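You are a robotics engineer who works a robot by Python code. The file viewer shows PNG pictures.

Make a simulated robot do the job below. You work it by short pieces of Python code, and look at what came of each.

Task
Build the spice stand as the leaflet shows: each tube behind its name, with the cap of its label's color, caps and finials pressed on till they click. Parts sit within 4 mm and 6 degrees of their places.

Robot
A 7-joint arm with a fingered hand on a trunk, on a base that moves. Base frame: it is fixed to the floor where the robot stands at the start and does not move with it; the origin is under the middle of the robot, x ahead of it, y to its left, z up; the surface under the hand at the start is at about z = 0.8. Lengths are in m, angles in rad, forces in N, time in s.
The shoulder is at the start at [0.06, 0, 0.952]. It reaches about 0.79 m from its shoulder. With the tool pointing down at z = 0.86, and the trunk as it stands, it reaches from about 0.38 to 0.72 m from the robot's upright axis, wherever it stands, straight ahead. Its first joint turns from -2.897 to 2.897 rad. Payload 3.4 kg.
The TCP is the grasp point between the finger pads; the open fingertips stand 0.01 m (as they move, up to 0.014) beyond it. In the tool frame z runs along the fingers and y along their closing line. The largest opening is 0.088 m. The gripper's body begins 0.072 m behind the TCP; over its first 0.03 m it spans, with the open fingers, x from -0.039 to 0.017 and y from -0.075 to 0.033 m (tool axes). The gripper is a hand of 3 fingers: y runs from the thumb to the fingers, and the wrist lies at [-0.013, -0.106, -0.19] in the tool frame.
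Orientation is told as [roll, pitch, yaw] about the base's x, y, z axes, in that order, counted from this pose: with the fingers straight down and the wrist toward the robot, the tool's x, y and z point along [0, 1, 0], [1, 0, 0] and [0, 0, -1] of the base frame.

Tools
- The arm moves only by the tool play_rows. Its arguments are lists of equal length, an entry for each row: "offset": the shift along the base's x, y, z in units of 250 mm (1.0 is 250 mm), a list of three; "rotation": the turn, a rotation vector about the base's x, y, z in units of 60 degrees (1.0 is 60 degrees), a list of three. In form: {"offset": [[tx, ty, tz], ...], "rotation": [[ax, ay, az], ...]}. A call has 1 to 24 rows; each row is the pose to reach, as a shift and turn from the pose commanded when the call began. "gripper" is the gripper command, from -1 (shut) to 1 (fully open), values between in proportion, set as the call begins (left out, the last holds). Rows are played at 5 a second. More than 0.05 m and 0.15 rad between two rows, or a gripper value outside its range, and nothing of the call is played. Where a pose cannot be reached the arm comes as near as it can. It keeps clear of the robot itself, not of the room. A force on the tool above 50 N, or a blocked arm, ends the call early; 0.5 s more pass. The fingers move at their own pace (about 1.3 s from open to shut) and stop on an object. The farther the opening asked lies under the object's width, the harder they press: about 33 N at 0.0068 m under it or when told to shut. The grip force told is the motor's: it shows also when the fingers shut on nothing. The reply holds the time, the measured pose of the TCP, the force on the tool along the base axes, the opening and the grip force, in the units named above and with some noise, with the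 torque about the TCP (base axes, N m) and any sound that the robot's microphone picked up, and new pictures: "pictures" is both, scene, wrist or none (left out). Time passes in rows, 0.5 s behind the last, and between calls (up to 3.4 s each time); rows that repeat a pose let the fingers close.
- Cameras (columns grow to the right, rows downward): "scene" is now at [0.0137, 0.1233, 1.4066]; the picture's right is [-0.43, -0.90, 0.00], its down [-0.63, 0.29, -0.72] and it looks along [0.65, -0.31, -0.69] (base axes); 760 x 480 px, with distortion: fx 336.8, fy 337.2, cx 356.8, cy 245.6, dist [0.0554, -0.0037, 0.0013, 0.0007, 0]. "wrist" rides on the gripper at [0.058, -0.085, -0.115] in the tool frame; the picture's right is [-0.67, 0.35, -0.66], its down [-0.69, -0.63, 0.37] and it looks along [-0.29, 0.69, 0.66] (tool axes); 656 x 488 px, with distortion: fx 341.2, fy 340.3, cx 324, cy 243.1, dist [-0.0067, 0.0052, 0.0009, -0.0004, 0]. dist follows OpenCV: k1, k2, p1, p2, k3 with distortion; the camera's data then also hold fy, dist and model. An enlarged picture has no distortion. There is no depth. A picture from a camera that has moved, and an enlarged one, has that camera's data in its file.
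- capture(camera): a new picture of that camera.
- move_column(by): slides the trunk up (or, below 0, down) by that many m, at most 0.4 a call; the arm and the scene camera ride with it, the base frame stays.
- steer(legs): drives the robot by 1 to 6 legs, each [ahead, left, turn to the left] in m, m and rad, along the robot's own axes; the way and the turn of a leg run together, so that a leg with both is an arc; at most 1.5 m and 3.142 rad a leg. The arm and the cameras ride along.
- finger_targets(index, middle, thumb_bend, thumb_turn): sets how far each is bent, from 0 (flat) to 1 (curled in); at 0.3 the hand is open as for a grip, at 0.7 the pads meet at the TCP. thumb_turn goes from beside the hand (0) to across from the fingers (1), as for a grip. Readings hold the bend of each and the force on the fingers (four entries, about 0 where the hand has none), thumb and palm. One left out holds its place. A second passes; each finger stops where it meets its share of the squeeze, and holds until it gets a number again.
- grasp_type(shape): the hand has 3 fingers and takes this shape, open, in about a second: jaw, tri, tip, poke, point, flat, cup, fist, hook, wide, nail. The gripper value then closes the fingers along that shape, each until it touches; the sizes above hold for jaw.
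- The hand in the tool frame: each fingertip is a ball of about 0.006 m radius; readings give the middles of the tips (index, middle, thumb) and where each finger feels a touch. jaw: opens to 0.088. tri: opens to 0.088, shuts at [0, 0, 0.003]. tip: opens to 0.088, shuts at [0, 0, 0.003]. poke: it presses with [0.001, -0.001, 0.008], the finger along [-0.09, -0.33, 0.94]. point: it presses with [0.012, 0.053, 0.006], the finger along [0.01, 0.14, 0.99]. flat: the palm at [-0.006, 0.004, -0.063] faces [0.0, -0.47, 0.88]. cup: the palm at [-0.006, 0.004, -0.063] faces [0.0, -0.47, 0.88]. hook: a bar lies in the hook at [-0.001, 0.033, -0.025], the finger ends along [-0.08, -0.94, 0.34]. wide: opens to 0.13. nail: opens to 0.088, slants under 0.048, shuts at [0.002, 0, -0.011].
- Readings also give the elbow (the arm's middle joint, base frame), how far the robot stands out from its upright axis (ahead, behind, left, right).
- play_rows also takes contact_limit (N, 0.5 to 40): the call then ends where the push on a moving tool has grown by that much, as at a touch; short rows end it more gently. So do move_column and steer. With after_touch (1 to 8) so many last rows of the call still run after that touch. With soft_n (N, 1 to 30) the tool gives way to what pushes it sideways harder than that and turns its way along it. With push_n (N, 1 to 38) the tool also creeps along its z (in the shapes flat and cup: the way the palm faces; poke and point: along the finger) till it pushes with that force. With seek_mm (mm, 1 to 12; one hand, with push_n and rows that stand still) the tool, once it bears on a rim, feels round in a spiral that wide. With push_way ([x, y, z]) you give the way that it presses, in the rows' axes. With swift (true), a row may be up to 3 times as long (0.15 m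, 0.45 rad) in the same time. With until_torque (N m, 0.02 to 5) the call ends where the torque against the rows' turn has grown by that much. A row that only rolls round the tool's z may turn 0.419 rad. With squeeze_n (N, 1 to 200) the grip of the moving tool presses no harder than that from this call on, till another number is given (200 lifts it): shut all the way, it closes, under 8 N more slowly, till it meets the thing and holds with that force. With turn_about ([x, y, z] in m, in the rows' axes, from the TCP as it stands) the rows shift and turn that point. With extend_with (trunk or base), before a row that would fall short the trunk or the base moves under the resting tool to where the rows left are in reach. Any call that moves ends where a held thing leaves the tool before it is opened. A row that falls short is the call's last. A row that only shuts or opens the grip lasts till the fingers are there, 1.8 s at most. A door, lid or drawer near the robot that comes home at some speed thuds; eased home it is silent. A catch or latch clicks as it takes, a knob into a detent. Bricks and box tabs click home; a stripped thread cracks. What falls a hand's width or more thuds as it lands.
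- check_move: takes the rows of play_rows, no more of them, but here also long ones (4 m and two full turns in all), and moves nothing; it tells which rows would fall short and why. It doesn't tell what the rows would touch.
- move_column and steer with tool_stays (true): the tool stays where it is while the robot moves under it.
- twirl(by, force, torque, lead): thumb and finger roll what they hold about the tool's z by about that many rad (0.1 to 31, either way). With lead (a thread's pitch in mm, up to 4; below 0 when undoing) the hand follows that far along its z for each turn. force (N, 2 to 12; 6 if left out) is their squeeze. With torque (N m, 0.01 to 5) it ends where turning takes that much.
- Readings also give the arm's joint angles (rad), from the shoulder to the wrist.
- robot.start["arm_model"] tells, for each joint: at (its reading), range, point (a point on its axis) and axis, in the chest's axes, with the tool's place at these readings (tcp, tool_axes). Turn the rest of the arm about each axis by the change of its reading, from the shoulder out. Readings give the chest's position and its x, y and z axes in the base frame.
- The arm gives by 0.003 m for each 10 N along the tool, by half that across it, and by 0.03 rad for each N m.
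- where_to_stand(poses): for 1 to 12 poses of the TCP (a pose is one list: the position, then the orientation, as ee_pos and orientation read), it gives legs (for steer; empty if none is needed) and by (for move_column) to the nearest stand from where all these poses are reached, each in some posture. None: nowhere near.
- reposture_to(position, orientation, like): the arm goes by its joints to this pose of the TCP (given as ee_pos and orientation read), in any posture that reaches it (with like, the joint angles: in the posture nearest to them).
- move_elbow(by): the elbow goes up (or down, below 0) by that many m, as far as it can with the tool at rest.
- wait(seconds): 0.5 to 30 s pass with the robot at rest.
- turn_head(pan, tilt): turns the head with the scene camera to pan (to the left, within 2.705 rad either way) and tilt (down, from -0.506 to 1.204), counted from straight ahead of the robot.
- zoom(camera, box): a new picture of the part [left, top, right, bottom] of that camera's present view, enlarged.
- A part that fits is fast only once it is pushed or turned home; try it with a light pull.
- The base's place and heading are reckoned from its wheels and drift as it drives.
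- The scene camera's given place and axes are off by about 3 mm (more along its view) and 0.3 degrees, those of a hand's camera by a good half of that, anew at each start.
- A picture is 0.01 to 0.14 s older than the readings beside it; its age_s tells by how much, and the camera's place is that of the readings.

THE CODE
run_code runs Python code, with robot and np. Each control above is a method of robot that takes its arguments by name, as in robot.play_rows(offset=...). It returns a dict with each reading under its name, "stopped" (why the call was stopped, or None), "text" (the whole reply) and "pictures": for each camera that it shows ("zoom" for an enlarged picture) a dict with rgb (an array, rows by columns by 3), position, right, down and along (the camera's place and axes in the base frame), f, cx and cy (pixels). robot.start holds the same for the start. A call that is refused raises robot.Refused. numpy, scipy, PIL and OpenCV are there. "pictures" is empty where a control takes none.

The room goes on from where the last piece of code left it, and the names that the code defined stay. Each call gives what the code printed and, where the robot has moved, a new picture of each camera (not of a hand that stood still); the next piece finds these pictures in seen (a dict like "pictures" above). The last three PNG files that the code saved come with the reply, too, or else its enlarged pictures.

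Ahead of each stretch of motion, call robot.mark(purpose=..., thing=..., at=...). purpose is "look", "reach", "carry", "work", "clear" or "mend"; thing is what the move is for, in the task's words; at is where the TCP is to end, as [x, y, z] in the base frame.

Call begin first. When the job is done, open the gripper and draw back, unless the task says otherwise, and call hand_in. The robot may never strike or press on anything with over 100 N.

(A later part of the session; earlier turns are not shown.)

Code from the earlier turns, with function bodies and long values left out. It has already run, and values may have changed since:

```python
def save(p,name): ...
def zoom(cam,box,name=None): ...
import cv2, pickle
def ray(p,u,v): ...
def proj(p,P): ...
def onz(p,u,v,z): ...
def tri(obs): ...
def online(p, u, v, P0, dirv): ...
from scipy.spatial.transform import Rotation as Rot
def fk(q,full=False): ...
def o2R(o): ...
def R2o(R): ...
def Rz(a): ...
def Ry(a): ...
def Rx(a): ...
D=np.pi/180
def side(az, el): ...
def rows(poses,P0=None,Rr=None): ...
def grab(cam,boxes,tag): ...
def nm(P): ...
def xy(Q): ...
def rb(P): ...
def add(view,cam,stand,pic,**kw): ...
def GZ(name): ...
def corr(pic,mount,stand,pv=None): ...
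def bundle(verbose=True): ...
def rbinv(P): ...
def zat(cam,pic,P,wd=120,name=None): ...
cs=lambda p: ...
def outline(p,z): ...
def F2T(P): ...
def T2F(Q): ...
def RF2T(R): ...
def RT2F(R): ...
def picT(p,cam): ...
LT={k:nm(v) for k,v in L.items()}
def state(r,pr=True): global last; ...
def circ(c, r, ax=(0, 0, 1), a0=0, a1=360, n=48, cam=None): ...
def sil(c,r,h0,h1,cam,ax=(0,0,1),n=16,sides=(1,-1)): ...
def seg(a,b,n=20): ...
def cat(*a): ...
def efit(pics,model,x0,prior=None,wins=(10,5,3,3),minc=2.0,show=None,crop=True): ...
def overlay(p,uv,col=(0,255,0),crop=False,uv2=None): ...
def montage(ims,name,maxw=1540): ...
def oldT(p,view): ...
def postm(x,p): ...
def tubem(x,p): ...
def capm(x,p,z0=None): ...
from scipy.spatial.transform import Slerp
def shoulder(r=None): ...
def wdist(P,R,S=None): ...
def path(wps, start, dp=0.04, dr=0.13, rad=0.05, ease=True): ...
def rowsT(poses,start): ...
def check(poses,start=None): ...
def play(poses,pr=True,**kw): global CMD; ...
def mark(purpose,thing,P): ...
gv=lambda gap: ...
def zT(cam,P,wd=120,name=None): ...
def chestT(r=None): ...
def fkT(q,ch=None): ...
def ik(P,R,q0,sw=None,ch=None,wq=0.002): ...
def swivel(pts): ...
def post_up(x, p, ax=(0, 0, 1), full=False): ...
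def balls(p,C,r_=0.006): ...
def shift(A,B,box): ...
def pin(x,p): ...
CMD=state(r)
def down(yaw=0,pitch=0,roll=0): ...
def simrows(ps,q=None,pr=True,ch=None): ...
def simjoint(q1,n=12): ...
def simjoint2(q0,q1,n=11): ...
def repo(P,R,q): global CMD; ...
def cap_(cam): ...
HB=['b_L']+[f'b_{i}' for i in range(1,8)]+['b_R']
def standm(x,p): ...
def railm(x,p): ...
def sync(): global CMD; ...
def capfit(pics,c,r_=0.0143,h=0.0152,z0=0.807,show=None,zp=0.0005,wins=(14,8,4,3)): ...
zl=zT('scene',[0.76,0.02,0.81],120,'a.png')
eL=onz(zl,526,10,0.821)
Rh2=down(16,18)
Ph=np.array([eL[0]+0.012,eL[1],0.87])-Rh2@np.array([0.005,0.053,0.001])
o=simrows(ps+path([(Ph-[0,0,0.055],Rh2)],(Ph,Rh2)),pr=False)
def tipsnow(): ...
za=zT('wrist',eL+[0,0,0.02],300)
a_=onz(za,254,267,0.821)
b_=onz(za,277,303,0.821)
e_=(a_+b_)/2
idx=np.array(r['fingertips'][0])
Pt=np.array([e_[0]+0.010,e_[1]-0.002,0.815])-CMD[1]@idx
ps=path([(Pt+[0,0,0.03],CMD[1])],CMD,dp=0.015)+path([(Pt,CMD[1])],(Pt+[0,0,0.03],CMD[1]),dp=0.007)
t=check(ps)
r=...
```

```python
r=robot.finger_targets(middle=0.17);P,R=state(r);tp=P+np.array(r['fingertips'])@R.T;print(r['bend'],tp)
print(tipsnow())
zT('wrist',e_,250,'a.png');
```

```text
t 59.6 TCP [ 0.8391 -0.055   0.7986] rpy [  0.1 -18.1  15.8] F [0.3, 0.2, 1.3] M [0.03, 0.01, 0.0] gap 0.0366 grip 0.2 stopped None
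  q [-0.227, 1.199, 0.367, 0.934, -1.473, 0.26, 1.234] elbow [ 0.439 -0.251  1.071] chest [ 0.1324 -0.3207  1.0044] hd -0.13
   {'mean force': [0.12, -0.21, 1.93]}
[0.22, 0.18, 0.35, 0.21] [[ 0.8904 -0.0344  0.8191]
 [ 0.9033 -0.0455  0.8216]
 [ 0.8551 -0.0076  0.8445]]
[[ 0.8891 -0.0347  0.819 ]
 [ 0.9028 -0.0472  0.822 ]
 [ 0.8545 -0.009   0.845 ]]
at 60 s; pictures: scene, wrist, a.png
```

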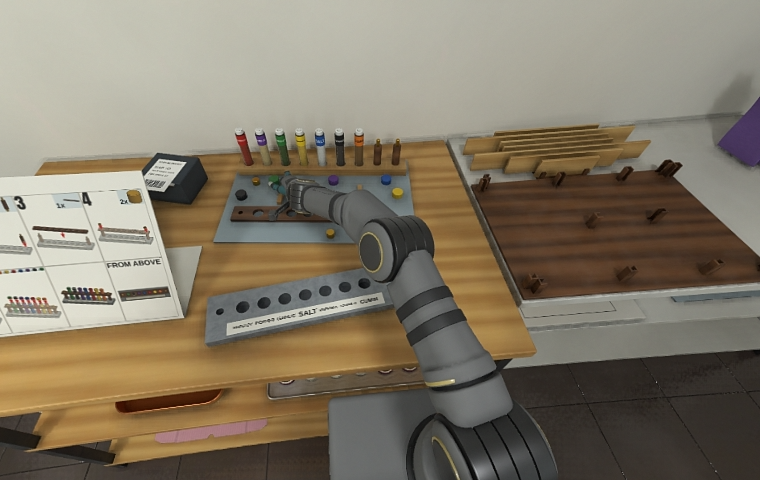

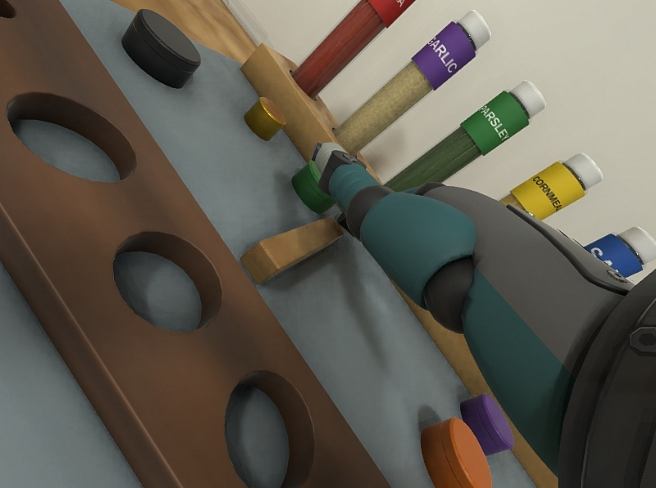

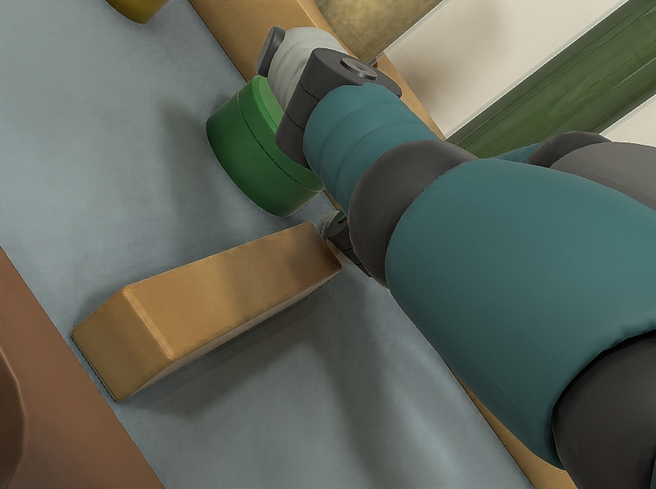

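```python
sync();idx=np.array(last['fingertips'][0]);t0=CMD[0]+CMD[1]@idx
t1=np.array([t0[0]-0.003,-0.0335,0.8152]);t2=t1+[-0.118,0,0]
R2=down(16,12)
ps=[(t1-CMD[1]@idx,CMD[1])];sl=Slerp([0,1],Rot.from_matrix([CMD[1],R2]))
for u in np.linspace(0,1,24)[1:]:
    R_=sl(u).as_matrix();ps.append((t1+u*(t2-t1)-R_@idx,R_))
o=simrows(ps,pr=False);print(o[-1].round(2));check(ps)
mark('work','parts tray',ps[-1][0])
r=play(ps,contact_limit=18);print(r['finger forces'])
zl=zT('scene',[0.58,0.04,0.81],120,'a.png');zr=zT('scene',[0.60,-0.28,0.81],120,'b.png')
```

```text
[-0.24  0.81  0.34  1.61 -1.97  0.34  1.93]
check: every row is in reach
t 65.2 TCP [ 0.7153 -0.056   0.8021] rpy [  0.2 -12.   16.1] F [0.5, -0.2, 1.9] M [0.08, -0.05, -0.05] gap 0.0273 grip 0.6 stopped None
  q [-0.258, 0.794, 0.316, 1.618, -1.981, 0.318, 1.962] elbow [ 0.395 -0.258  1.162] chest [ 0.1321 -0.3207  1.0044] hd -0.13
   {'touch': [[0.0212, 0.0481, 0.0028], None, None], "joints allow a turn about the tool's z of": [1.571, -1.745]}
  off cmd mm [-1.1 -1.2  1.4] deg [0.17 0.02 0.1 ]
[2.1, 0.0, 0.1, 0.1, 0.1, 0.0]
at 65 s; pictures: scene, wrist, a.png, b.png
```

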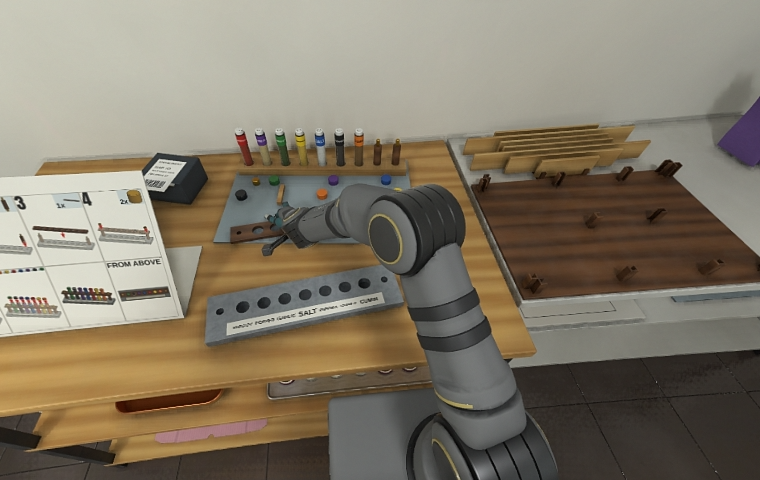

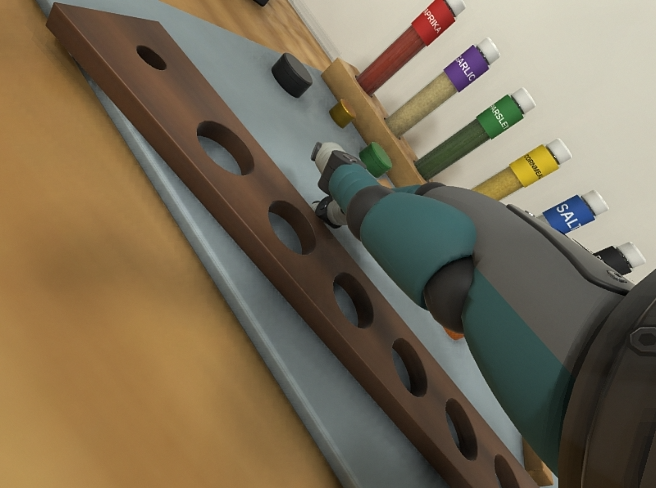

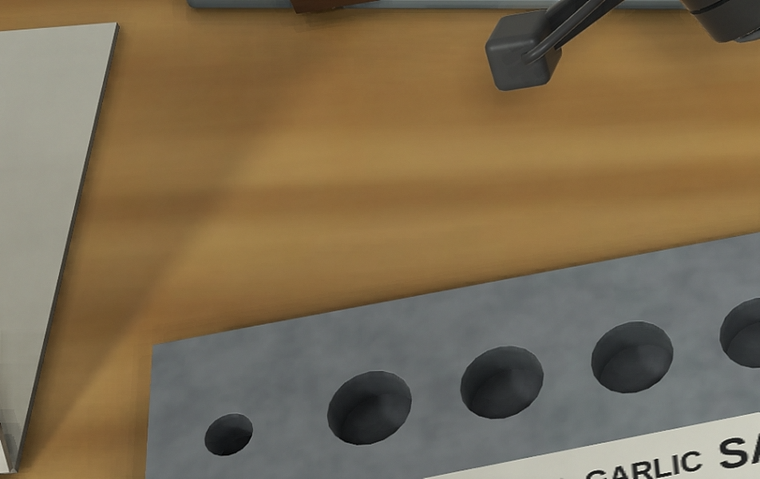

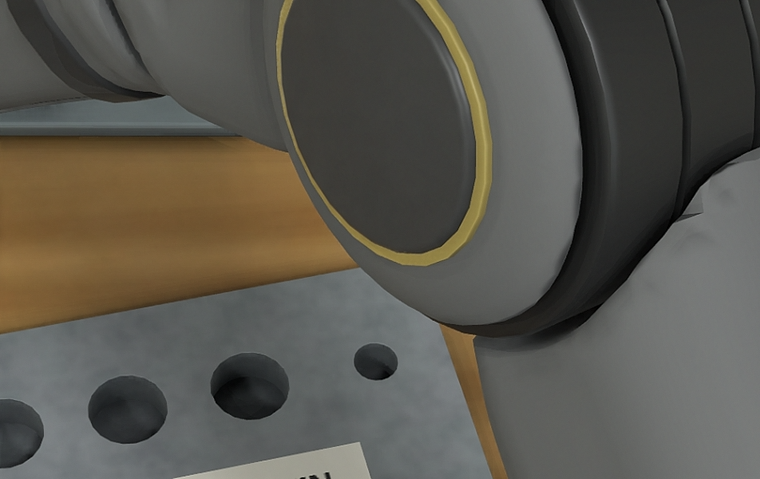

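```python
print(last['fingertips']);sync()
mid=np.array([-0.0087,0.0337,-0.0055]);Rh2=down(14,18)
Ph=np.array([0.888,-0.034,0.875])-Rh2@mid
mark('mend','parts tray',Ph)
ps=path([(CMD[0]+[0.004,0,0.045],CMD[1]),(Ph,Rh2)],CMD,rad=0.025,dp=0.03);check(ps)
r=play(ps)
r=robot.grasp_type(shape='hook');P,R=state(r);print(r['fingertips'],r['bend'],tipsnow())
za=zT('wrist',[0.877,-0.033,0.83],300,'a.png');zb=zT('scene',[0.72,-0.1,0.81],240,'b.png')
```

```text
[[0.0204, 0.0505, 0.0006], [-0.0084, 0.0696, -0.0023], [0.0413, 0.0411, -0.0348]]
check: every row is in reach
t 67.3 TCP [ 0.8574 -0.0322  0.8582] rpy [ -0.2 -17.6  14.2] F [-0.1, 1.3, 0.2] M [0.02, 0.01, 0.0] gap 0.0278 grip 0.0 stopped None
  q [-0.264, 1.281, 0.564, 0.609, -1.162, 0.489, 0.747] elbow [ 0.436 -0.241  1.051] chest [ 0.1325 -0.3206  1.0044] hd -0.13
   {"joints allow a turn about the tool's z of": [0.349, -0.175]}
  off cmd mm [ 1.   0.7 -1.2] deg [-0.26  0.36  0.18]
t 68.2 TCP [ 0.8576 -0.0322  0.8583] rpy [ -0.2 -17.7  14.3] F [0.1, -0.5, 0.0] M [0.01, 0.01, -0.01] gap 0.0401 grip 0.0 stopped None
  q [-0.264, 1.281, 0.56, 0.611, -1.164, 0.487, 0.752] elbow [ 0.436 -0.241  1.051] chest [ 0.1325 -0.3207  1.0044] hd -0.13
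[[0.007, 0.0281, -0.0127], [-0.0079, 0.0311, -0.0078], [0.0413, 0.0411, -0.0348]] [0.59, 0.52, 0.74, 0.14] [[ 0.8775 -0.0204  0.879 ]
 [ 0.8852 -0.0333  0.875 ]
 [ 0.874   0.0141  0.904 ]]
at 68 s; pictures: scene, wrist, a.png, b.png
```

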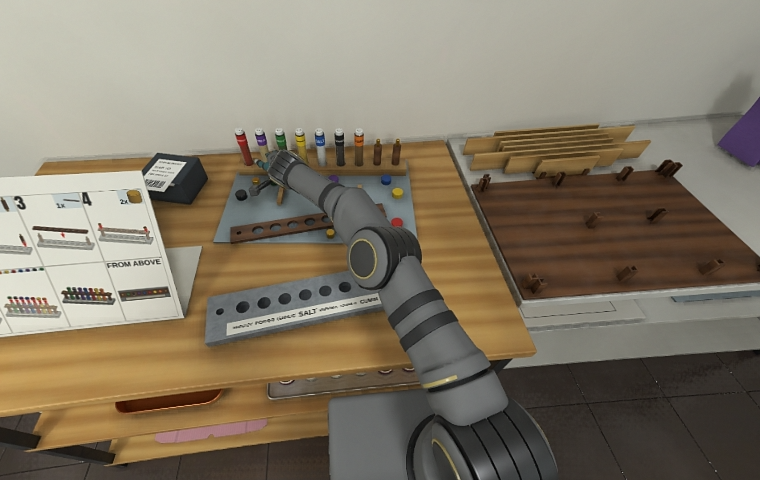

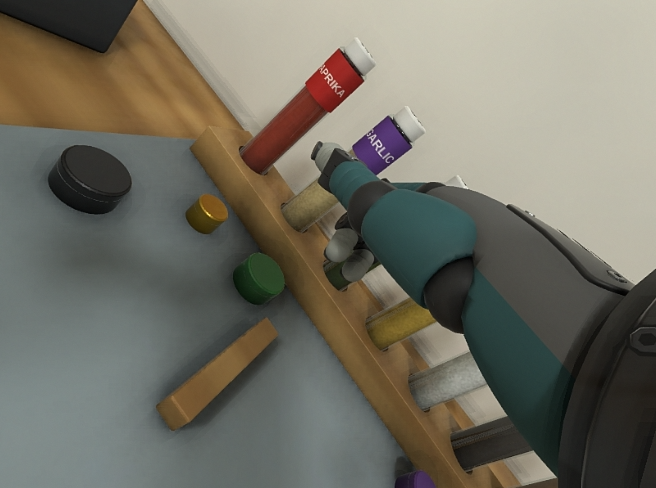

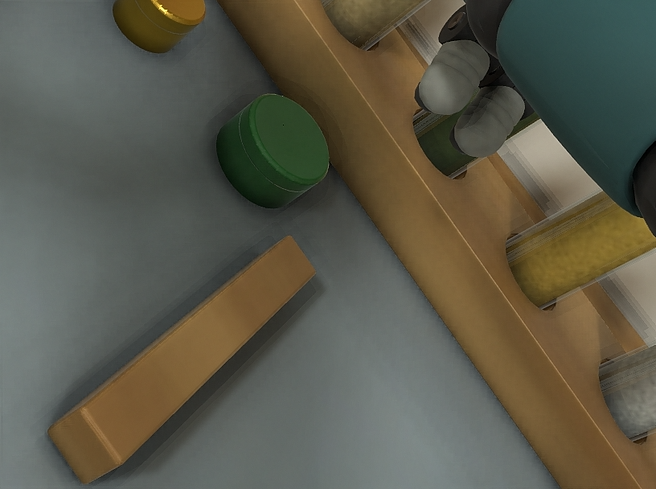

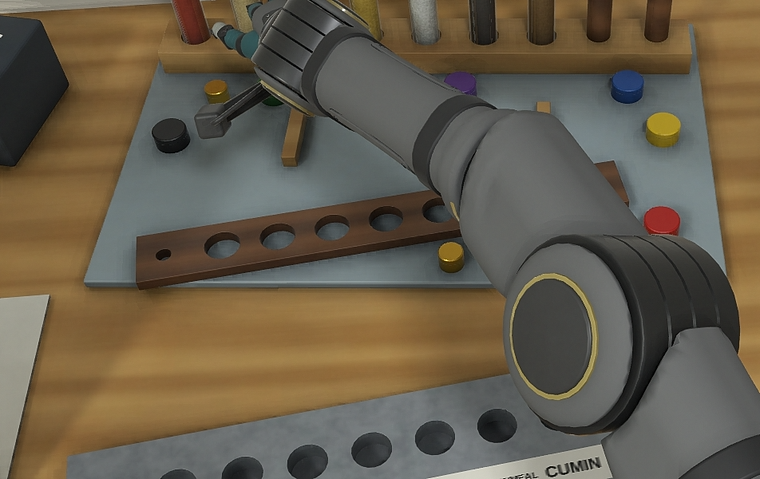

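```python
sync();tp=tipsnow();ft=(tp-CMD[0])@CMD[1];mid=ft[1];print(ft)
a_=onz(za,291,235,0.821);b_=onz(za,316,272,0.821);e_=(a_+b_)/2;print(a_,b_)
Rh3=down(6,22);t1=np.array([e_[0]+0.0105,e_[1]-0.0005,0.8152])
ps=path([(t1+[0.001,0,0.028]-Rh3@mid,Rh3)],CMD,dp=0.015,dr=0.05);ps+=path([(t1-Rh3@mid,Rh3)],ps[-1],dp=0.007)
dirp=np.array([np.cos(5*D),np.sin(5*D),0])
def pull(s0,s1,n):
    out=[]
    for s_ in np.linspace(s0,s1,n+1)[1:]:
        R_=down(6,22-8*s_/0.125);out.append((t1-s_*dirp-R_@mid,R_))
    return out
o=simrows(ps+pull(0,0.125,8),pr=False);print([q.round(2)[4:6].tolist() for q in o[-9:]]);t=check(ps+pull(0,0.125,8))
if 'every' in t:
    mark('reach','parts tray',ps[-1][0]);r=play(ps);P,R=state(r,False);print(P+np.array(r['fingertips'])@R.T)
    zT('wrist',e_,250,'a.png')
```

```text
[[ 0.0064  0.0273 -0.013 ]
 [-0.0079  0.0302 -0.0079]
 [ 0.0406  0.0399 -0.0354]]
[ 0.8793 -0.0262  0.821 ] [ 0.8779 -0.0372  0.821 ]
[[-1.32, 0.47], [-1.42, 0.43], [-1.48, 0.41], [-1.53, 0.4], [-1.58, 0.4], [-1.61, 0.4], [-1.64, 0.41], [-1.66, 0.41], [-1.68, 0.42]]
check: every row is in reach
t 70.8 TCP [ 0.8625 -0.0273  0.7974] rpy [  0.3 -22.2   5.7] F [0.4, -0.5, 0.5] M [-0.02, -0.02, 0.0] gap 0.0401 grip 0.0 stopped None
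  q [-0.41, 1.454, 0.302, 0.466, -1.319, 0.452, 1.199] elbow [ 0.429 -0.208  1.002] chest [ 0.1324 -0.3206  1.0044] hd -0.13
   {"joints allow a turn about the tool's z of": [0.0, -0.175]}
  off cmd mm [-0.9 -0.4  0.8] deg [ 0.34 -0.2  -0.18]
[[ 0.8815 -0.0189  0.8212]
 [ 0.8886 -0.0324  0.8169]
 [ 0.8831  0.0164  0.8455]]
at 71 s; pictures: scene, wrist, a.png
```

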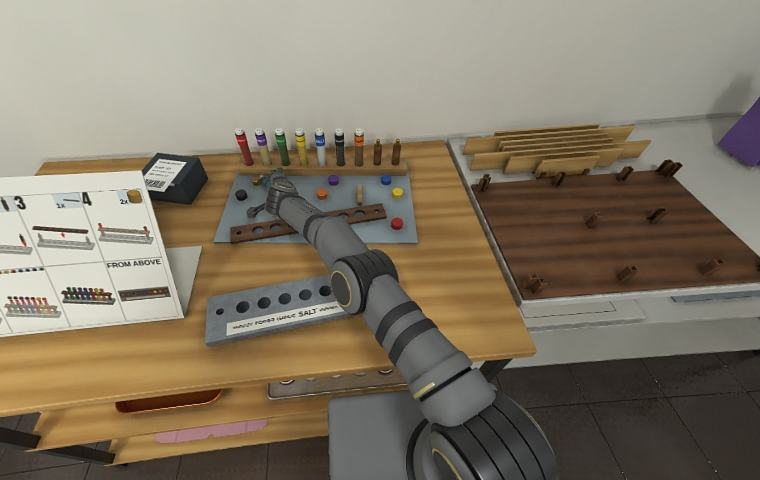

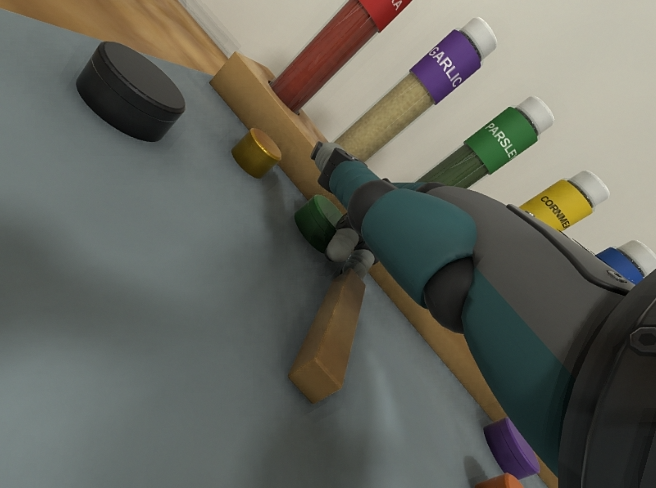

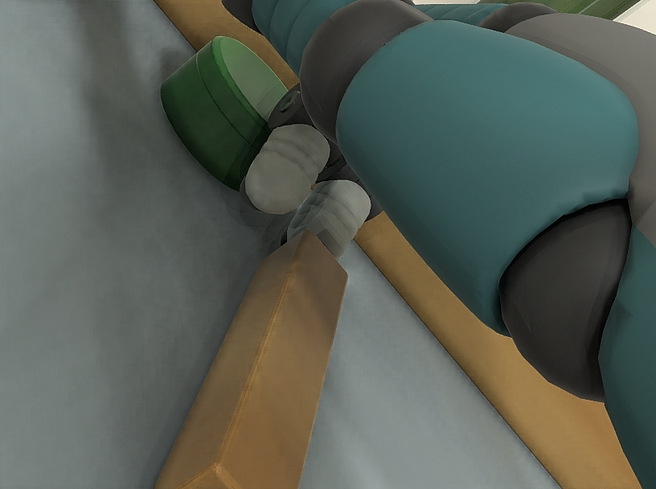

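```python
t1=t1-[0,0,0.0015]
mark('work','parts tray',pull(0,0.122,1)[-1][0])
r=play(pull(0,0.03,6),contact_limit=18);print(r['finger forces'],r['fingertips'])
if r['force'][0]>2.5 and not r['stopped'] and abs(r['fingertips'][1][0]+0.008)<0.004:
    r=play(pull(0.03,0.115,17),contact_limit=12);print(r['finger forces'],r['fingertips'])
zl=zT('scene',[0.58,0.04,0.81],120,'a.png');zr=zT('scene',[0.60,-0.28,0.81],120,'b.png')
```

```text
t 72.7 TCP [ 0.8327 -0.031   0.7959] rpy [  0.2 -20.3   5.9] F [6.4, 1.6, 0.7] M [-0.01, 0.06, 0.04] gap 0.0401 grip 0.0 stopped None
  q [-0.415, 1.227, 0.19, 0.867, -1.508, 0.408, 1.553] elbow [ 0.427 -0.212  1.057] chest [ 0.133  -0.3205  1.0037] hd -0.13
   {'touch': [None, [-0.0058, 0.0301, -0.0039], None], "joints allow a turn about the tool's z of": [0.349, -0.349]}
  off cmd mm [-0.1 -1.4 -0.1] deg [ 0.19 -0.24 -0.02]
[0.1, 6.1, 0.0, 0.0, 0.1, 0.0] [[0.0066, 0.0273, -0.0145], [-0.0089, 0.033, -0.0078], [0.0417, 0.0412, -0.0349]]
t 76.7 TCP [ 0.7475 -0.0378  0.7993] rpy [  0.  -14.8   5.9] F [5.6, 0.4, 1.1] M [0.0, 0.05, 0.02] gap 0.0401 grip 0.0 stopped None
  q [-0.487, 0.901, 0.11, 1.407, -1.67, 0.405, 1.901] elbow [ 0.392 -0.214  1.14 ] chest [ 0.1329 -0.3206  1.0037] hd -0.13
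   {'touch': [None, [-0.0083, 0.031, -0.004], None], "joints allow a turn about the tool's z of": [1.047, -1.745]}
  off cmd mm [ 0.9 -0.7  0.8] deg [ 0.02 -0.2  -0.08]
[0.1, 6.0, 0.0, 0.0, 0.0, 0.0] [[0.0066, 0.0273, -0.0145], [-0.0089, 0.033, -0.0078], [0.0417, 0.0412, -0.0349]]
at 77 s; pictures: scene, wrist, a.png, b.png
```

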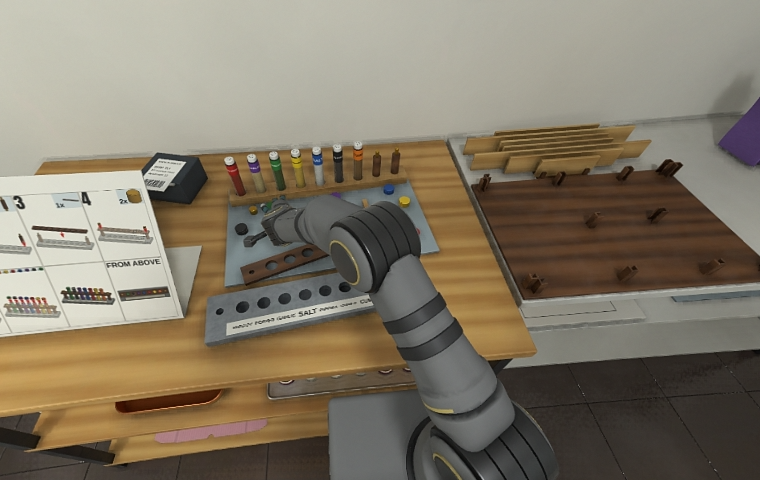

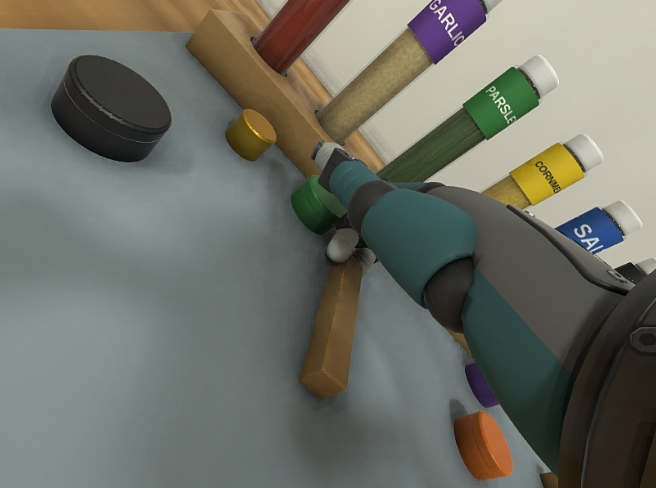

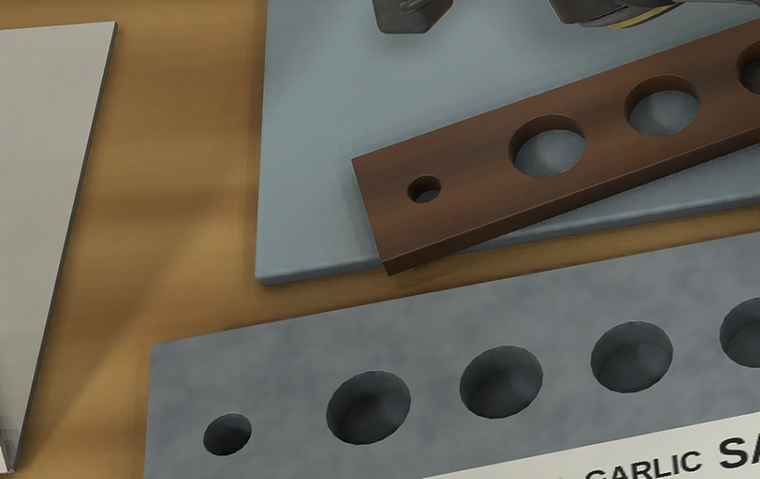

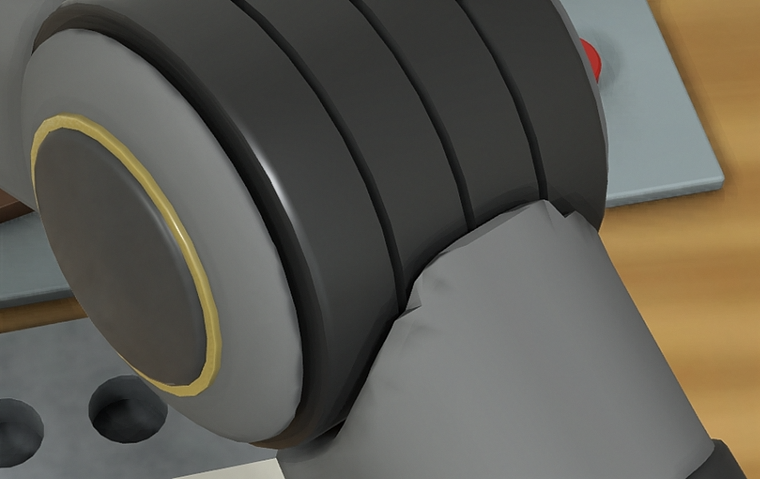

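```python
cl=onz(zl,256,278,0.8055);cr=onz(zr,724,181,0.8055);ang=np.arctan2(cr[0]-cl[0],cl[1]-cr[1])-np.arctan2(0.717-0.7188,0.109+0.3915);print(cl,cr,ang/D)
def trayP(P): return Rz(ang)@(np.array(P)-[0.7188,0.109,0])+[cl[0],cl[1],0]
NOW={k:trayP(v) for k,v in LT.items() if k[0] in 'tpcf'}
for k,v in NOW.items(): print(k,v, round(np.hypot(v[0]-0.193,v[1]+0.321),3))
zp=zT('scene',NOW['p_1']-[0,0,0.03],110,'a.png')
for k in ('p_1','p_2'):
    x,inf=efit([zp],lambda x,p:post_up(x,p,full=True),NOW[k]-[0,0,0.0175],prior=[1,1,1e-4],wins=(14,8,4,3));print(k,x,inf)
print(efit([zl],standm,[0,0,0,0],prior=[1,1,1,0.0001],wins=(14,8,4,3)))
```

```text
[0.5714 0.0834 0.8055] [ 0.619  -0.414   0.8055] 5.672812162602725
c_black [0.7278 0.062  0.821 ] 0.658
c_blue [ 0.8312 -0.3255  0.821 ] 0.638
c_green [ 0.795  -0.0112  0.821 ] 0.677
c_orange [ 0.7539 -0.1547  0.821 ] 0.585
c_purple [ 0.7739 -0.2345  0.821 ] 0.587
c_red [ 0.6686 -0.3603  0.821 ] 0.477
c_yellow [ 0.778  -0.3593  0.821 ] 0.586
f_L [0.7852 0.0382 0.8207] 0.693
f_R [ 0.6169 -0.1986  0.8207] 0.441
p_1 [ 0.8796 -0.2962  0.9094] 0.687
p_2 [ 0.8848 -0.3486  0.9094] 0.692
t_cornmeal [ 0.8582 -0.0863  0.9384] 0.705
t_cumin [ 0.8742 -0.2438  0.9384] 0.686
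t_garlic [0.8477 0.0181 0.9384] 0.737
t_paprika [0.8427 0.0705 0.9384] 0.759
t_parsley [ 0.853  -0.0341  0.9384] 0.72
t_pepper [ 0.869  -0.1913  0.9384] 0.688
t_salt [ 0.8637 -0.139   0.9384] 0.695
p_1 [ 0.8798 -0.2954  0.8919] {'n': 80, 'of': 80, 'inl': 0.89, 'med': 0.23}
p_2 [ 0.885  -0.3476  0.8919] {'n': 80, 'of': 80, 'inl': 0.9, 'med': 0.24}
(array([ 0.0005, -0.0003, -0.0001, -0.    ]), {'n': 107, 'of': 216, 'inl': 1.0, 'med': 0.01})
at 77 s; pictures: a.png
```

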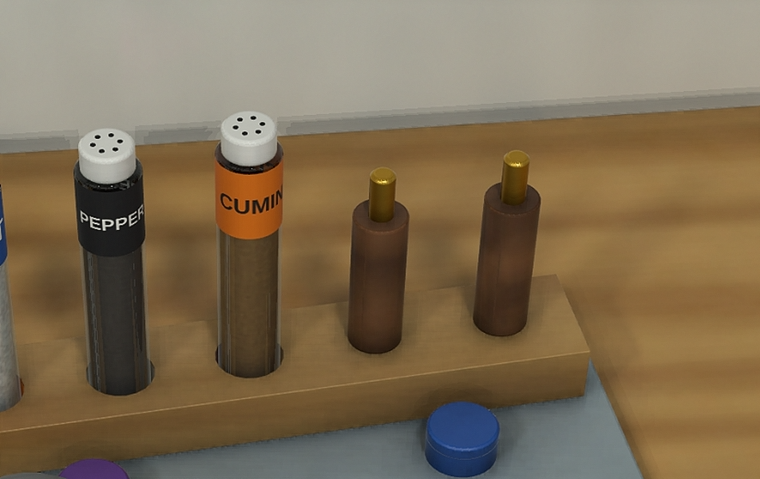

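```python
r=play(pull(0.115,0.128,3),contact_limit=8)
zp=zT('scene',NOW['p_1']-[0,0,0.03],110)
for k in ('p_1','p_2'):
    x,inf=efit([zp],lambda x,p:post_up(x,p,full=True),NOW[k]-[0.006,0,0.0175],prior=[1,1,1e-4],wins=(20,14,8,4,3));print(k,x,inf);NOW[k]=x
c2=NOW['p_2'];Rp=down(-2,7);Pg=np.array([c2[0],c2[1],0.8815])-Rp@np.array([-0.001,0,0.003]);print(wdist(Pg,Rp),wdist(Pg+[0,0,0.05],Rp))
ps=path([(CMD[0]+[0.005,0,0.06],CMD[1]),(np.array([0.80,-0.25,0.95]),down(2,9)),(Pg+[-0.004,0,0.055],Rp)],CMD,rad=0.04)
o=simrows(ps+[(Pg,Rp)]);check(ps+[(Pg,Rp)])
```

```text
t 77.8 TCP [ 0.7336 -0.0402  0.7992] rpy [  0.3 -14.2   5.9] F [6.2, 1.3, 0.9] M [-0.01, 0.05, 0.04] gap 0.0401 grip 0.0 stopped None
  q [-0.496, 0.862, 0.106, 1.473, -1.698, 0.407, 1.95] elbow [ 0.387 -0.215  1.148] chest [ 0.1328 -0.3205  1.0037] hd -0.13
   {'touch': [None, [-0.0092, 0.0306, -0.0047], None], "joints allow a turn about the tool's z of": [1.222, -1.745]}
  off cmd mm [ 0.1 -1.9  0.3] deg [ 0.37 -0.36  0.  ]
p_1 [ 0.873  -0.2942  0.8919] {'n': 80, 'of': 80, 'inl': 0.93, 'med': 0.25}
p_2 [ 0.8795 -0.3462  0.8919] {'n': 80, 'of': 80, 'inl': 0.9, 'med': 0.23}
0.5611356749038627 0.5683247317540076
[ 0.735 -0.038  0.817] [-0.47  0.83  0.14  1.47 -1.6   0.42  1.83] elb [ 0.383 -0.219  1.155] sw -6 err 0.0
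[ 0.739 -0.043  0.848] [-0.42  0.77  0.19  1.47 -1.48  0.44  1.67] elb [ 0.378 -0.231  1.168] sw -8 err 0.0
[ 0.746 -0.066  0.87 ] [-0.34  0.71  0.24  1.48 -1.38  0.43  1.52] elb [ 0.375 -0.248  1.179] sw -9 err 0.0
[ 0.756 -0.099  0.885] [-0.24  0.67  0.28  1.5  -1.29  0.41  1.38] elb [ 0.374 -0.268  1.187] sw -10 err 0.0
[ 0.766 -0.132  0.899] [-0.12  0.64  0.34  1.5  -1.2   0.4   1.22] elb [ 0.373 -0.288  1.193] sw -12 err 0.0
[ 0.775 -0.164  0.913] [ 0.    0.63  0.42  1.48 -1.09  0.41  1.05] elb [ 0.373 -0.308  1.195] sw -14 err 0.0
[ 0.785 -0.197  0.927] [ 0.13  0.64  0.5   1.44 -1.    0.44  0.88] elb [ 0.373 -0.328  1.195] sw -17 err 0.0
[ 0.795 -0.229  0.94 ] [ 0.24  0.66  0.58  1.39 -0.91  0.48  0.72] elb [ 0.375 -0.347  1.192] sw -20 err 0.0
[ 0.81  -0.26   0.947] [ 0.31  0.72  0.64  1.29 -0.86  0.53  0.59] elb [ 0.383 -0.361  1.182] sw -24 err 0.0
[ 0.831 -0.289  0.946] [ 0.34  0.82  0.67  1.13 -0.83  0.59  0.48] elb [ 0.397 -0.371  1.162] sw -28 err 0.0
[ 0.854 -0.318  0.942] [ 0.33  0.95  0.69  0.93 -0.8   0.67  0.36] elb [ 0.415 -0.375  1.134] sw -32 err 0.0
[ 0.868 -0.337  0.94 ] [ 0.31  1.05  0.71  0.74 -0.78  0.74  0.26] elb [ 0.428 -0.372  1.111] sw -35 err 0.0
[ 0.875 -0.345  0.939] [ 0.28  1.11  0.72  0.61 -0.77  0.79  0.2 ] elb [ 0.435 -0.367  1.096] sw -37 err 0.0
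[ 0.879 -0.345  0.884] [ 0.29  1.17  0.68  0.69 -0.8   0.66  0.26] elb [ 0.439 -0.372  1.08 ] sw -35 err 0.0
check: every row is in reach
at 78 s; pictures: scene, wrist, 285_zoom.png
```

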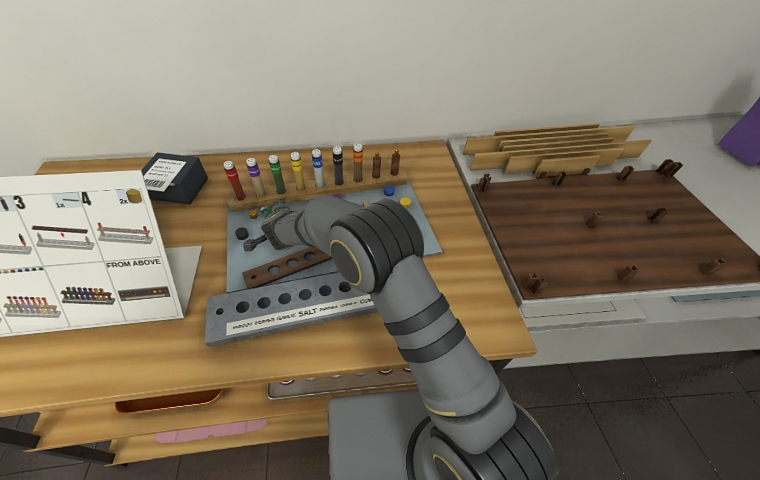

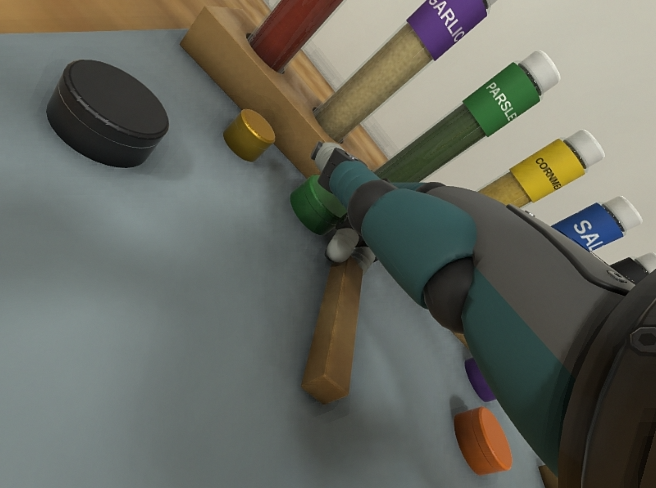

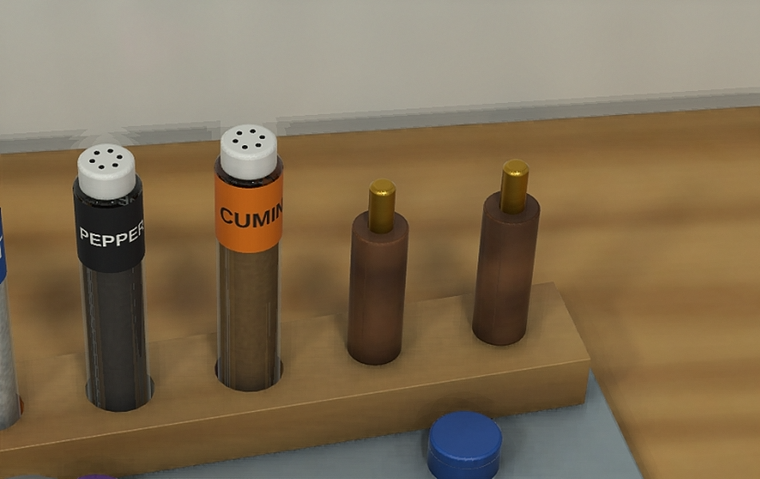

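```python
ps=path([(CMD[0]+[0.005,0,0.07],CMD[1]),(np.array([0.765,-0.17,0.95]),down(3,11)),(Pg+[-0.006,0,0.06],Rp)],CMD,rad=0.05)
check(ps);mark('reach','post',Pg)
r=play(ps)
r=robot.grasp_type(shape='tri');state(r);print(r['fingertips'],r['bend'],tipsnow())
za=zT('wrist',c2,260,'a.png');zb=zT('scene',c2,110,'b.png')
x,inf=efit([za],lambda x,p:post_up(x,p,full=True),c2,prior=[1,1,0.003],wins=(20,14,8,4,3),show='c.png');print(x,inf)
```

```text
check: every row is in reach
t 80.8 TCP [ 0.8715 -0.344   0.9448] rpy [ 0.4 -7.1 -2.1] F [1.4, 0.5, 0.5] M [0.03, -0.01, 0.01] gap 0.0397 grip 0.0 stopped None
  q [0.271, 1.082, 0.665, 0.632, -0.703, 0.778, 0.194] elbow [ 0.432 -0.366  1.102] chest [ 0.1336 -0.3222  1.0028] hd -0.13
   {"joints allow a turn about the tool's z of": [0.524, -0.349]}
  off cmd mm [-1.7  1.2  0.3] deg [ 0.39 -0.12 -0.05]
t 81.7 TCP [ 0.8713 -0.3443  0.9447] rpy [ 0.2 -7.1 -2.1] F [0.3, -0.4, 0.2] M [-0.02, 0.01, 0.01] gap 0.0812 grip 0.1 stopped None
  q [0.271, 1.08, 0.663, 0.635, -0.705, 0.777, 0.197] elbow [ 0.433 -0.367  1.101] chest [ 0.1336 -0.3222  1.0028] hd -0.13
[[0.0073, 0.0469, 0.0036], [-0.0069, 0.0486, 0.0026], [0.0084, -0.0439, 0.0023]] [0.32, 0.32, 0.34, 0.91] [[ 0.9209 -0.3406  0.948 ]
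 [ 0.9213 -0.3557  0.948 ]
 [ 0.8265 -0.3389  0.937 ]]
[ 0.8795 -0.3458  0.8876] {'n': 80, 'of': 80, 'inl': 0.93, 'med': 0.27}
at 82 s; pictures: scene, wrist, a.png, b.png, c.png
```

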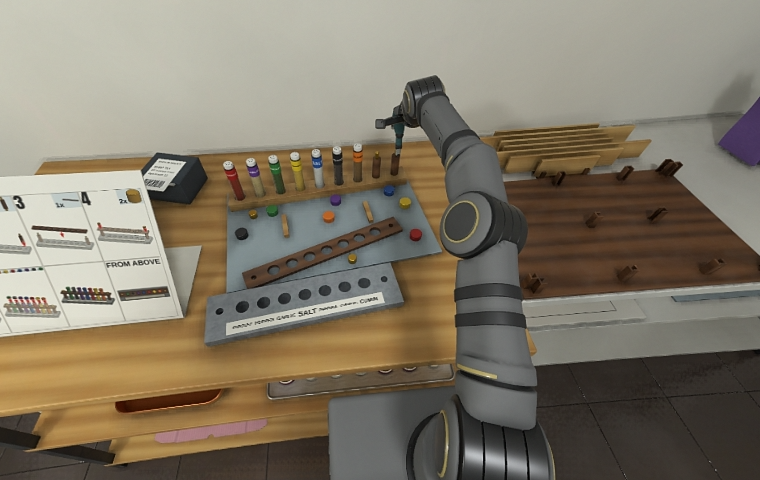

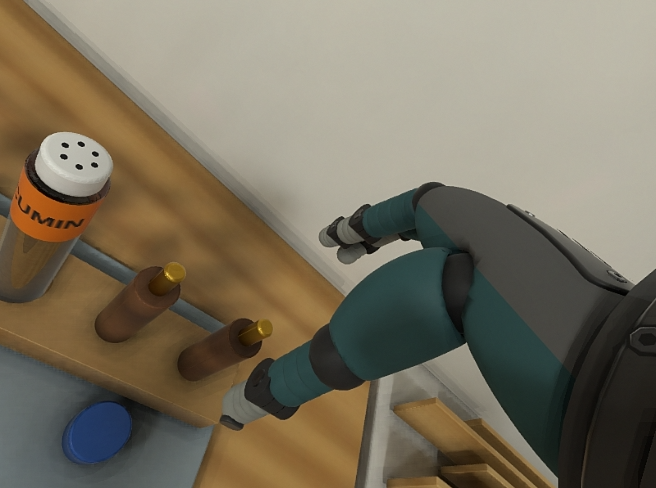

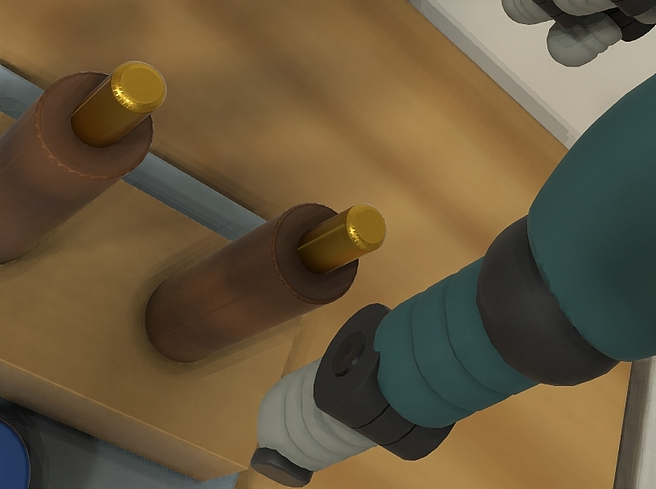

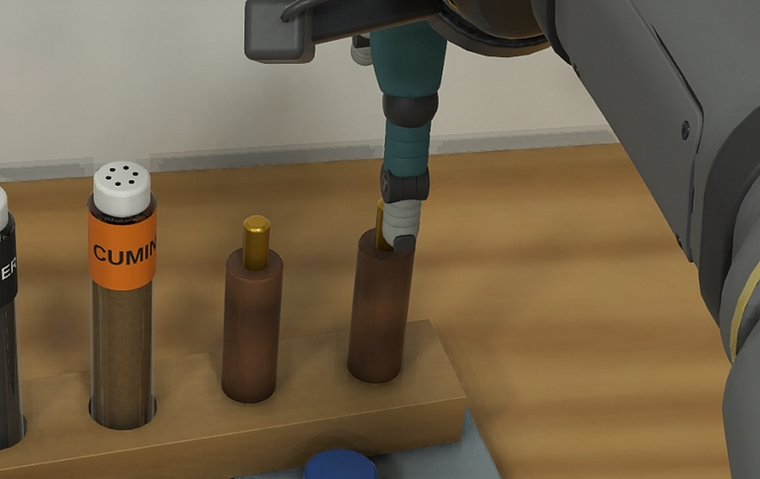

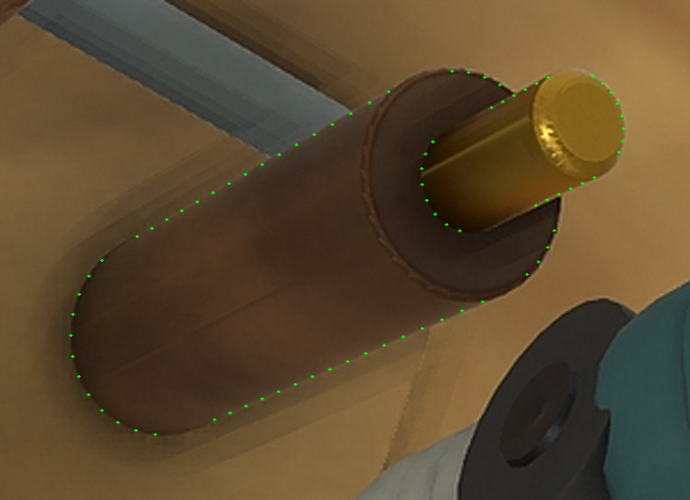

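```python
def raw_zoom(cam,P,wd):
    fullr=robot.capture(camera=cam)['pictures'][cam];p=zat(cam,picT(fullr,cam),P,wd);return p,picT(p,cam)
def dots(p,P,rad=0.008):
    uv=proj(p,P)[0];s_=rad*p['f']/np.linalg.norm(np.array(P)-p['position']);g=cv2.cvtColor(p['rgb'],cv2.COLOR_RGB2GRAY)
    n,lab,stt,cen=cv2.connectedComponentsWithStats((g<110).astype(np.uint8))
    c_=[cen[i] for i in range(1,n) if 3<stt[i,4]<(s_*0.3)**2 and np.linalg.norm(cen[i]-uv)<s_*2.2]
    c_=np.array(c_)
    while len(c_)>6: c_=np.delete(c_,np.linalg.norm(c_-np.median(c_,0),axis=1).argmax(),0)
    return c_.mean(0),len(c_)
cum=NOW['t_cumin']+[-0.008,0.002,0];blue=NOW['c_blue']+[-0.006,0,0]
for cam,view,wd in (('scene','S7',(110,110,110)),('wrist','W7',(260,220,200))):
    pr_,pt=raw_zoom(cam,(NOW['p_1']+NOW['p_2'])/2-[0,0,0.02],wd[0]);kw={}
    for k in ('p_1','p_2'):
        if cam=='scene' and k=='p_2': 
            x,inf=efit([pt],lambda x,p:cat(sil(x,0.0109,-0.056,-0.012,p['position']),circ(x-np.array([0,0,0.0597]),0.0109,a0=-70,a1=70,n=12,cam=p['position'])),NOW[k],prior=[1,1,1e-4]);kw['pb_n2']=proj(pt,x-[0,0,0.0597])[0]
        else:
            x,inf=efit([pt],lambda x,p:post_up(x,p,full=True),NOW[k]-[0,0,0.004*(cam=='wrist')],prior=[1,1,0.01],wins=(20,14,8,4,3))
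            kw['pt_n'+k[-1]]=proj(pt,x)[0];kw['pb_n'+k[-1]]=proj(pt,x-[0,0,0.0597])[0]
        print(cam,k,x,inf)
    add(view,cam,2,pr_,**kw)
    pr_,pt=raw_zoom(cam,cum,wd[1]);uv,n=dots(pt,cum);print(uv,n,onz(pt,*uv,0.9384));add(view,cam,2,pr_,t_ncumin=uv)
    pr_,pt=raw_zoom(cam,blue,wd[2]);x,inf=capfit([pt],blue,zp=0.01,wins=(25,14,8,4,3),z0=0.807-0.003*(cam=='wrist'));print(x,inf);add(view,cam,2,pr_,cc_nblue=proj(pt,x+[0,0,0.0152])[0])
    if cam=='scene':
        for k in ('b_2','b_6'):
            pr_,pt=raw_zoom(cam,LT[k],120);x,inf=efit([pt],standm,[0,0,0,0],prior=[1,1,1,0.0001])
            kw={}
            for h in HB:
                uv=proj(pt,LT['b_4']+Rz(x[2])@(LT[h]-LT['b_4'])+[x[0],x[1],x[3]])[0]
                if 30<uv[0]<730 and 30<uv[1]<450: kw[h]=uv
            add(view,cam,2,pr_,**kw)
M,ST,PV,G,L,sd=bundle()
```

```text
scene p_1 [ 0.8733 -0.2942  0.8913] {'n': 80, 'of': 80, 'inl': 0.94, 'med': 0.2}
scene p_2 [ 0.8792 -0.346   0.8919] {'n': 44, 'of': 44, 'inl': 1.0, 'med': 0.24}
[383.9688 237.626 ] 6 [ 0.8676 -0.2429  0.9384]
[ 0.8251 -0.3244  0.8108] {'n': 50, 'of': 50, 'inl': 0.96, 'med': 0.23}
wrist p_1 [ 0.8725 -0.2935  0.8878] {'n': 80, 'of': 80, 'inl': 0.99, 'med': 0.28}
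wrist p_2 [ 0.8794 -0.3458  0.8876] {'n': 80, 'of': 80, 'inl': 0.95, 'med': 0.26}
[254.7482 230.4016] 5 [ 0.8688 -0.2408  0.9384]
[ 0.8273 -0.324   0.8087] {'n': 50, 'of': 50, 'inl': 0.88, 'med': 0.33}
rms 0.7779993487862634
scene [-0.26 -0.24  0.03] [-1.2 -2.1 -1.2] sd [0.04 0.05 0.07] [0.5 1.  1.3]
wrist [-0.12  0.19 -0.09] [-1.8 -2.3  1.9] sd [0.08 0.07 0.08] [1.2 1.1 1.5]
{0: array([ 0., -0., -0.]), 1: array([-0.002 ,  0.001 ,  0.0013]), 2: array([-0.0026,  0.0005,  0.0019])}
{'b': (np.float64(0.8212), np.float64(0.0018)), 'c': (np.float64(0.8219), np.float64(0.0018)), 'cc': (np.float64(0.8248), np.float64(0.0018)), 'f': (np.float64(0.8215), np.float64(0.0018)), 'g': (np.float64(0.0012), np.float64(0.0028)), 'ls': (np.float64(0.0876), np.float64(0.0036)), 'm': (np.float64(0.8084), np.float64(0.0018)), 'ms': (np.float64(0.4271), np.float64(0.0026)), 'p': (np.float64(0.9102), np.float64(0.0017)), 'pb': (np.float64(0.8357), np.float64(0.0019)), 'pt': (np.float64(0.8966), np.float64(0.0019)), 'r': (np.float64(0.8173), np.float64(0.0018)), 't': (np.float64(0.9392), np.float64(0.0017))}
PV {'S0': (array([-0.02, -0.  ,  0.01]), array([ 0.1, -0.2, -0.1])), 'S1': (array([0.02, 0.02, 0.01]), array([0.1, 0.1, 0. ])), 'S2': (array([ 0.01, -0.  ,  0.01]), array([ 0. , -0. , -0.1])), 'S3': (array([-0.01, -0.01, -0.02]), array([-0. , -0. ,  0.1])), 'S4': (array([ 0.  ,  0.01, -0.01]), array([-0.1,  0. ,  0.1])), 'S7': (array([ 0.  , -0.01, -0.  ]), array([-0.1, -0. , -0. ])), 'W0': (array([ 0.05, -0.02, -0.04]), array([-0.1, -0.9, -0.4])), 'W3': (array([-0.06,  0.03,  0.05]), array([0.1, 0.2, 0.1])), 'W7': (array([-0.  ,  0.01, -0.02]), array([-0.1,  0.4,  0.3]))}
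big [('S0', 'b_nl', array([-1. , -2.2])), ('S1', 'r_nl', array([ 3.3, -0.6])), ('W0', 'c_orange', array([-0.4, -2.5])), ('S2', 'r_fr', array([-2.5,  0.1])), ('S4', 'ls_L', array([-0.3, -3.8]))]
at 82 s; pictures: 308_zoom.png, 310_zoom.png, 312_zoom.png
```

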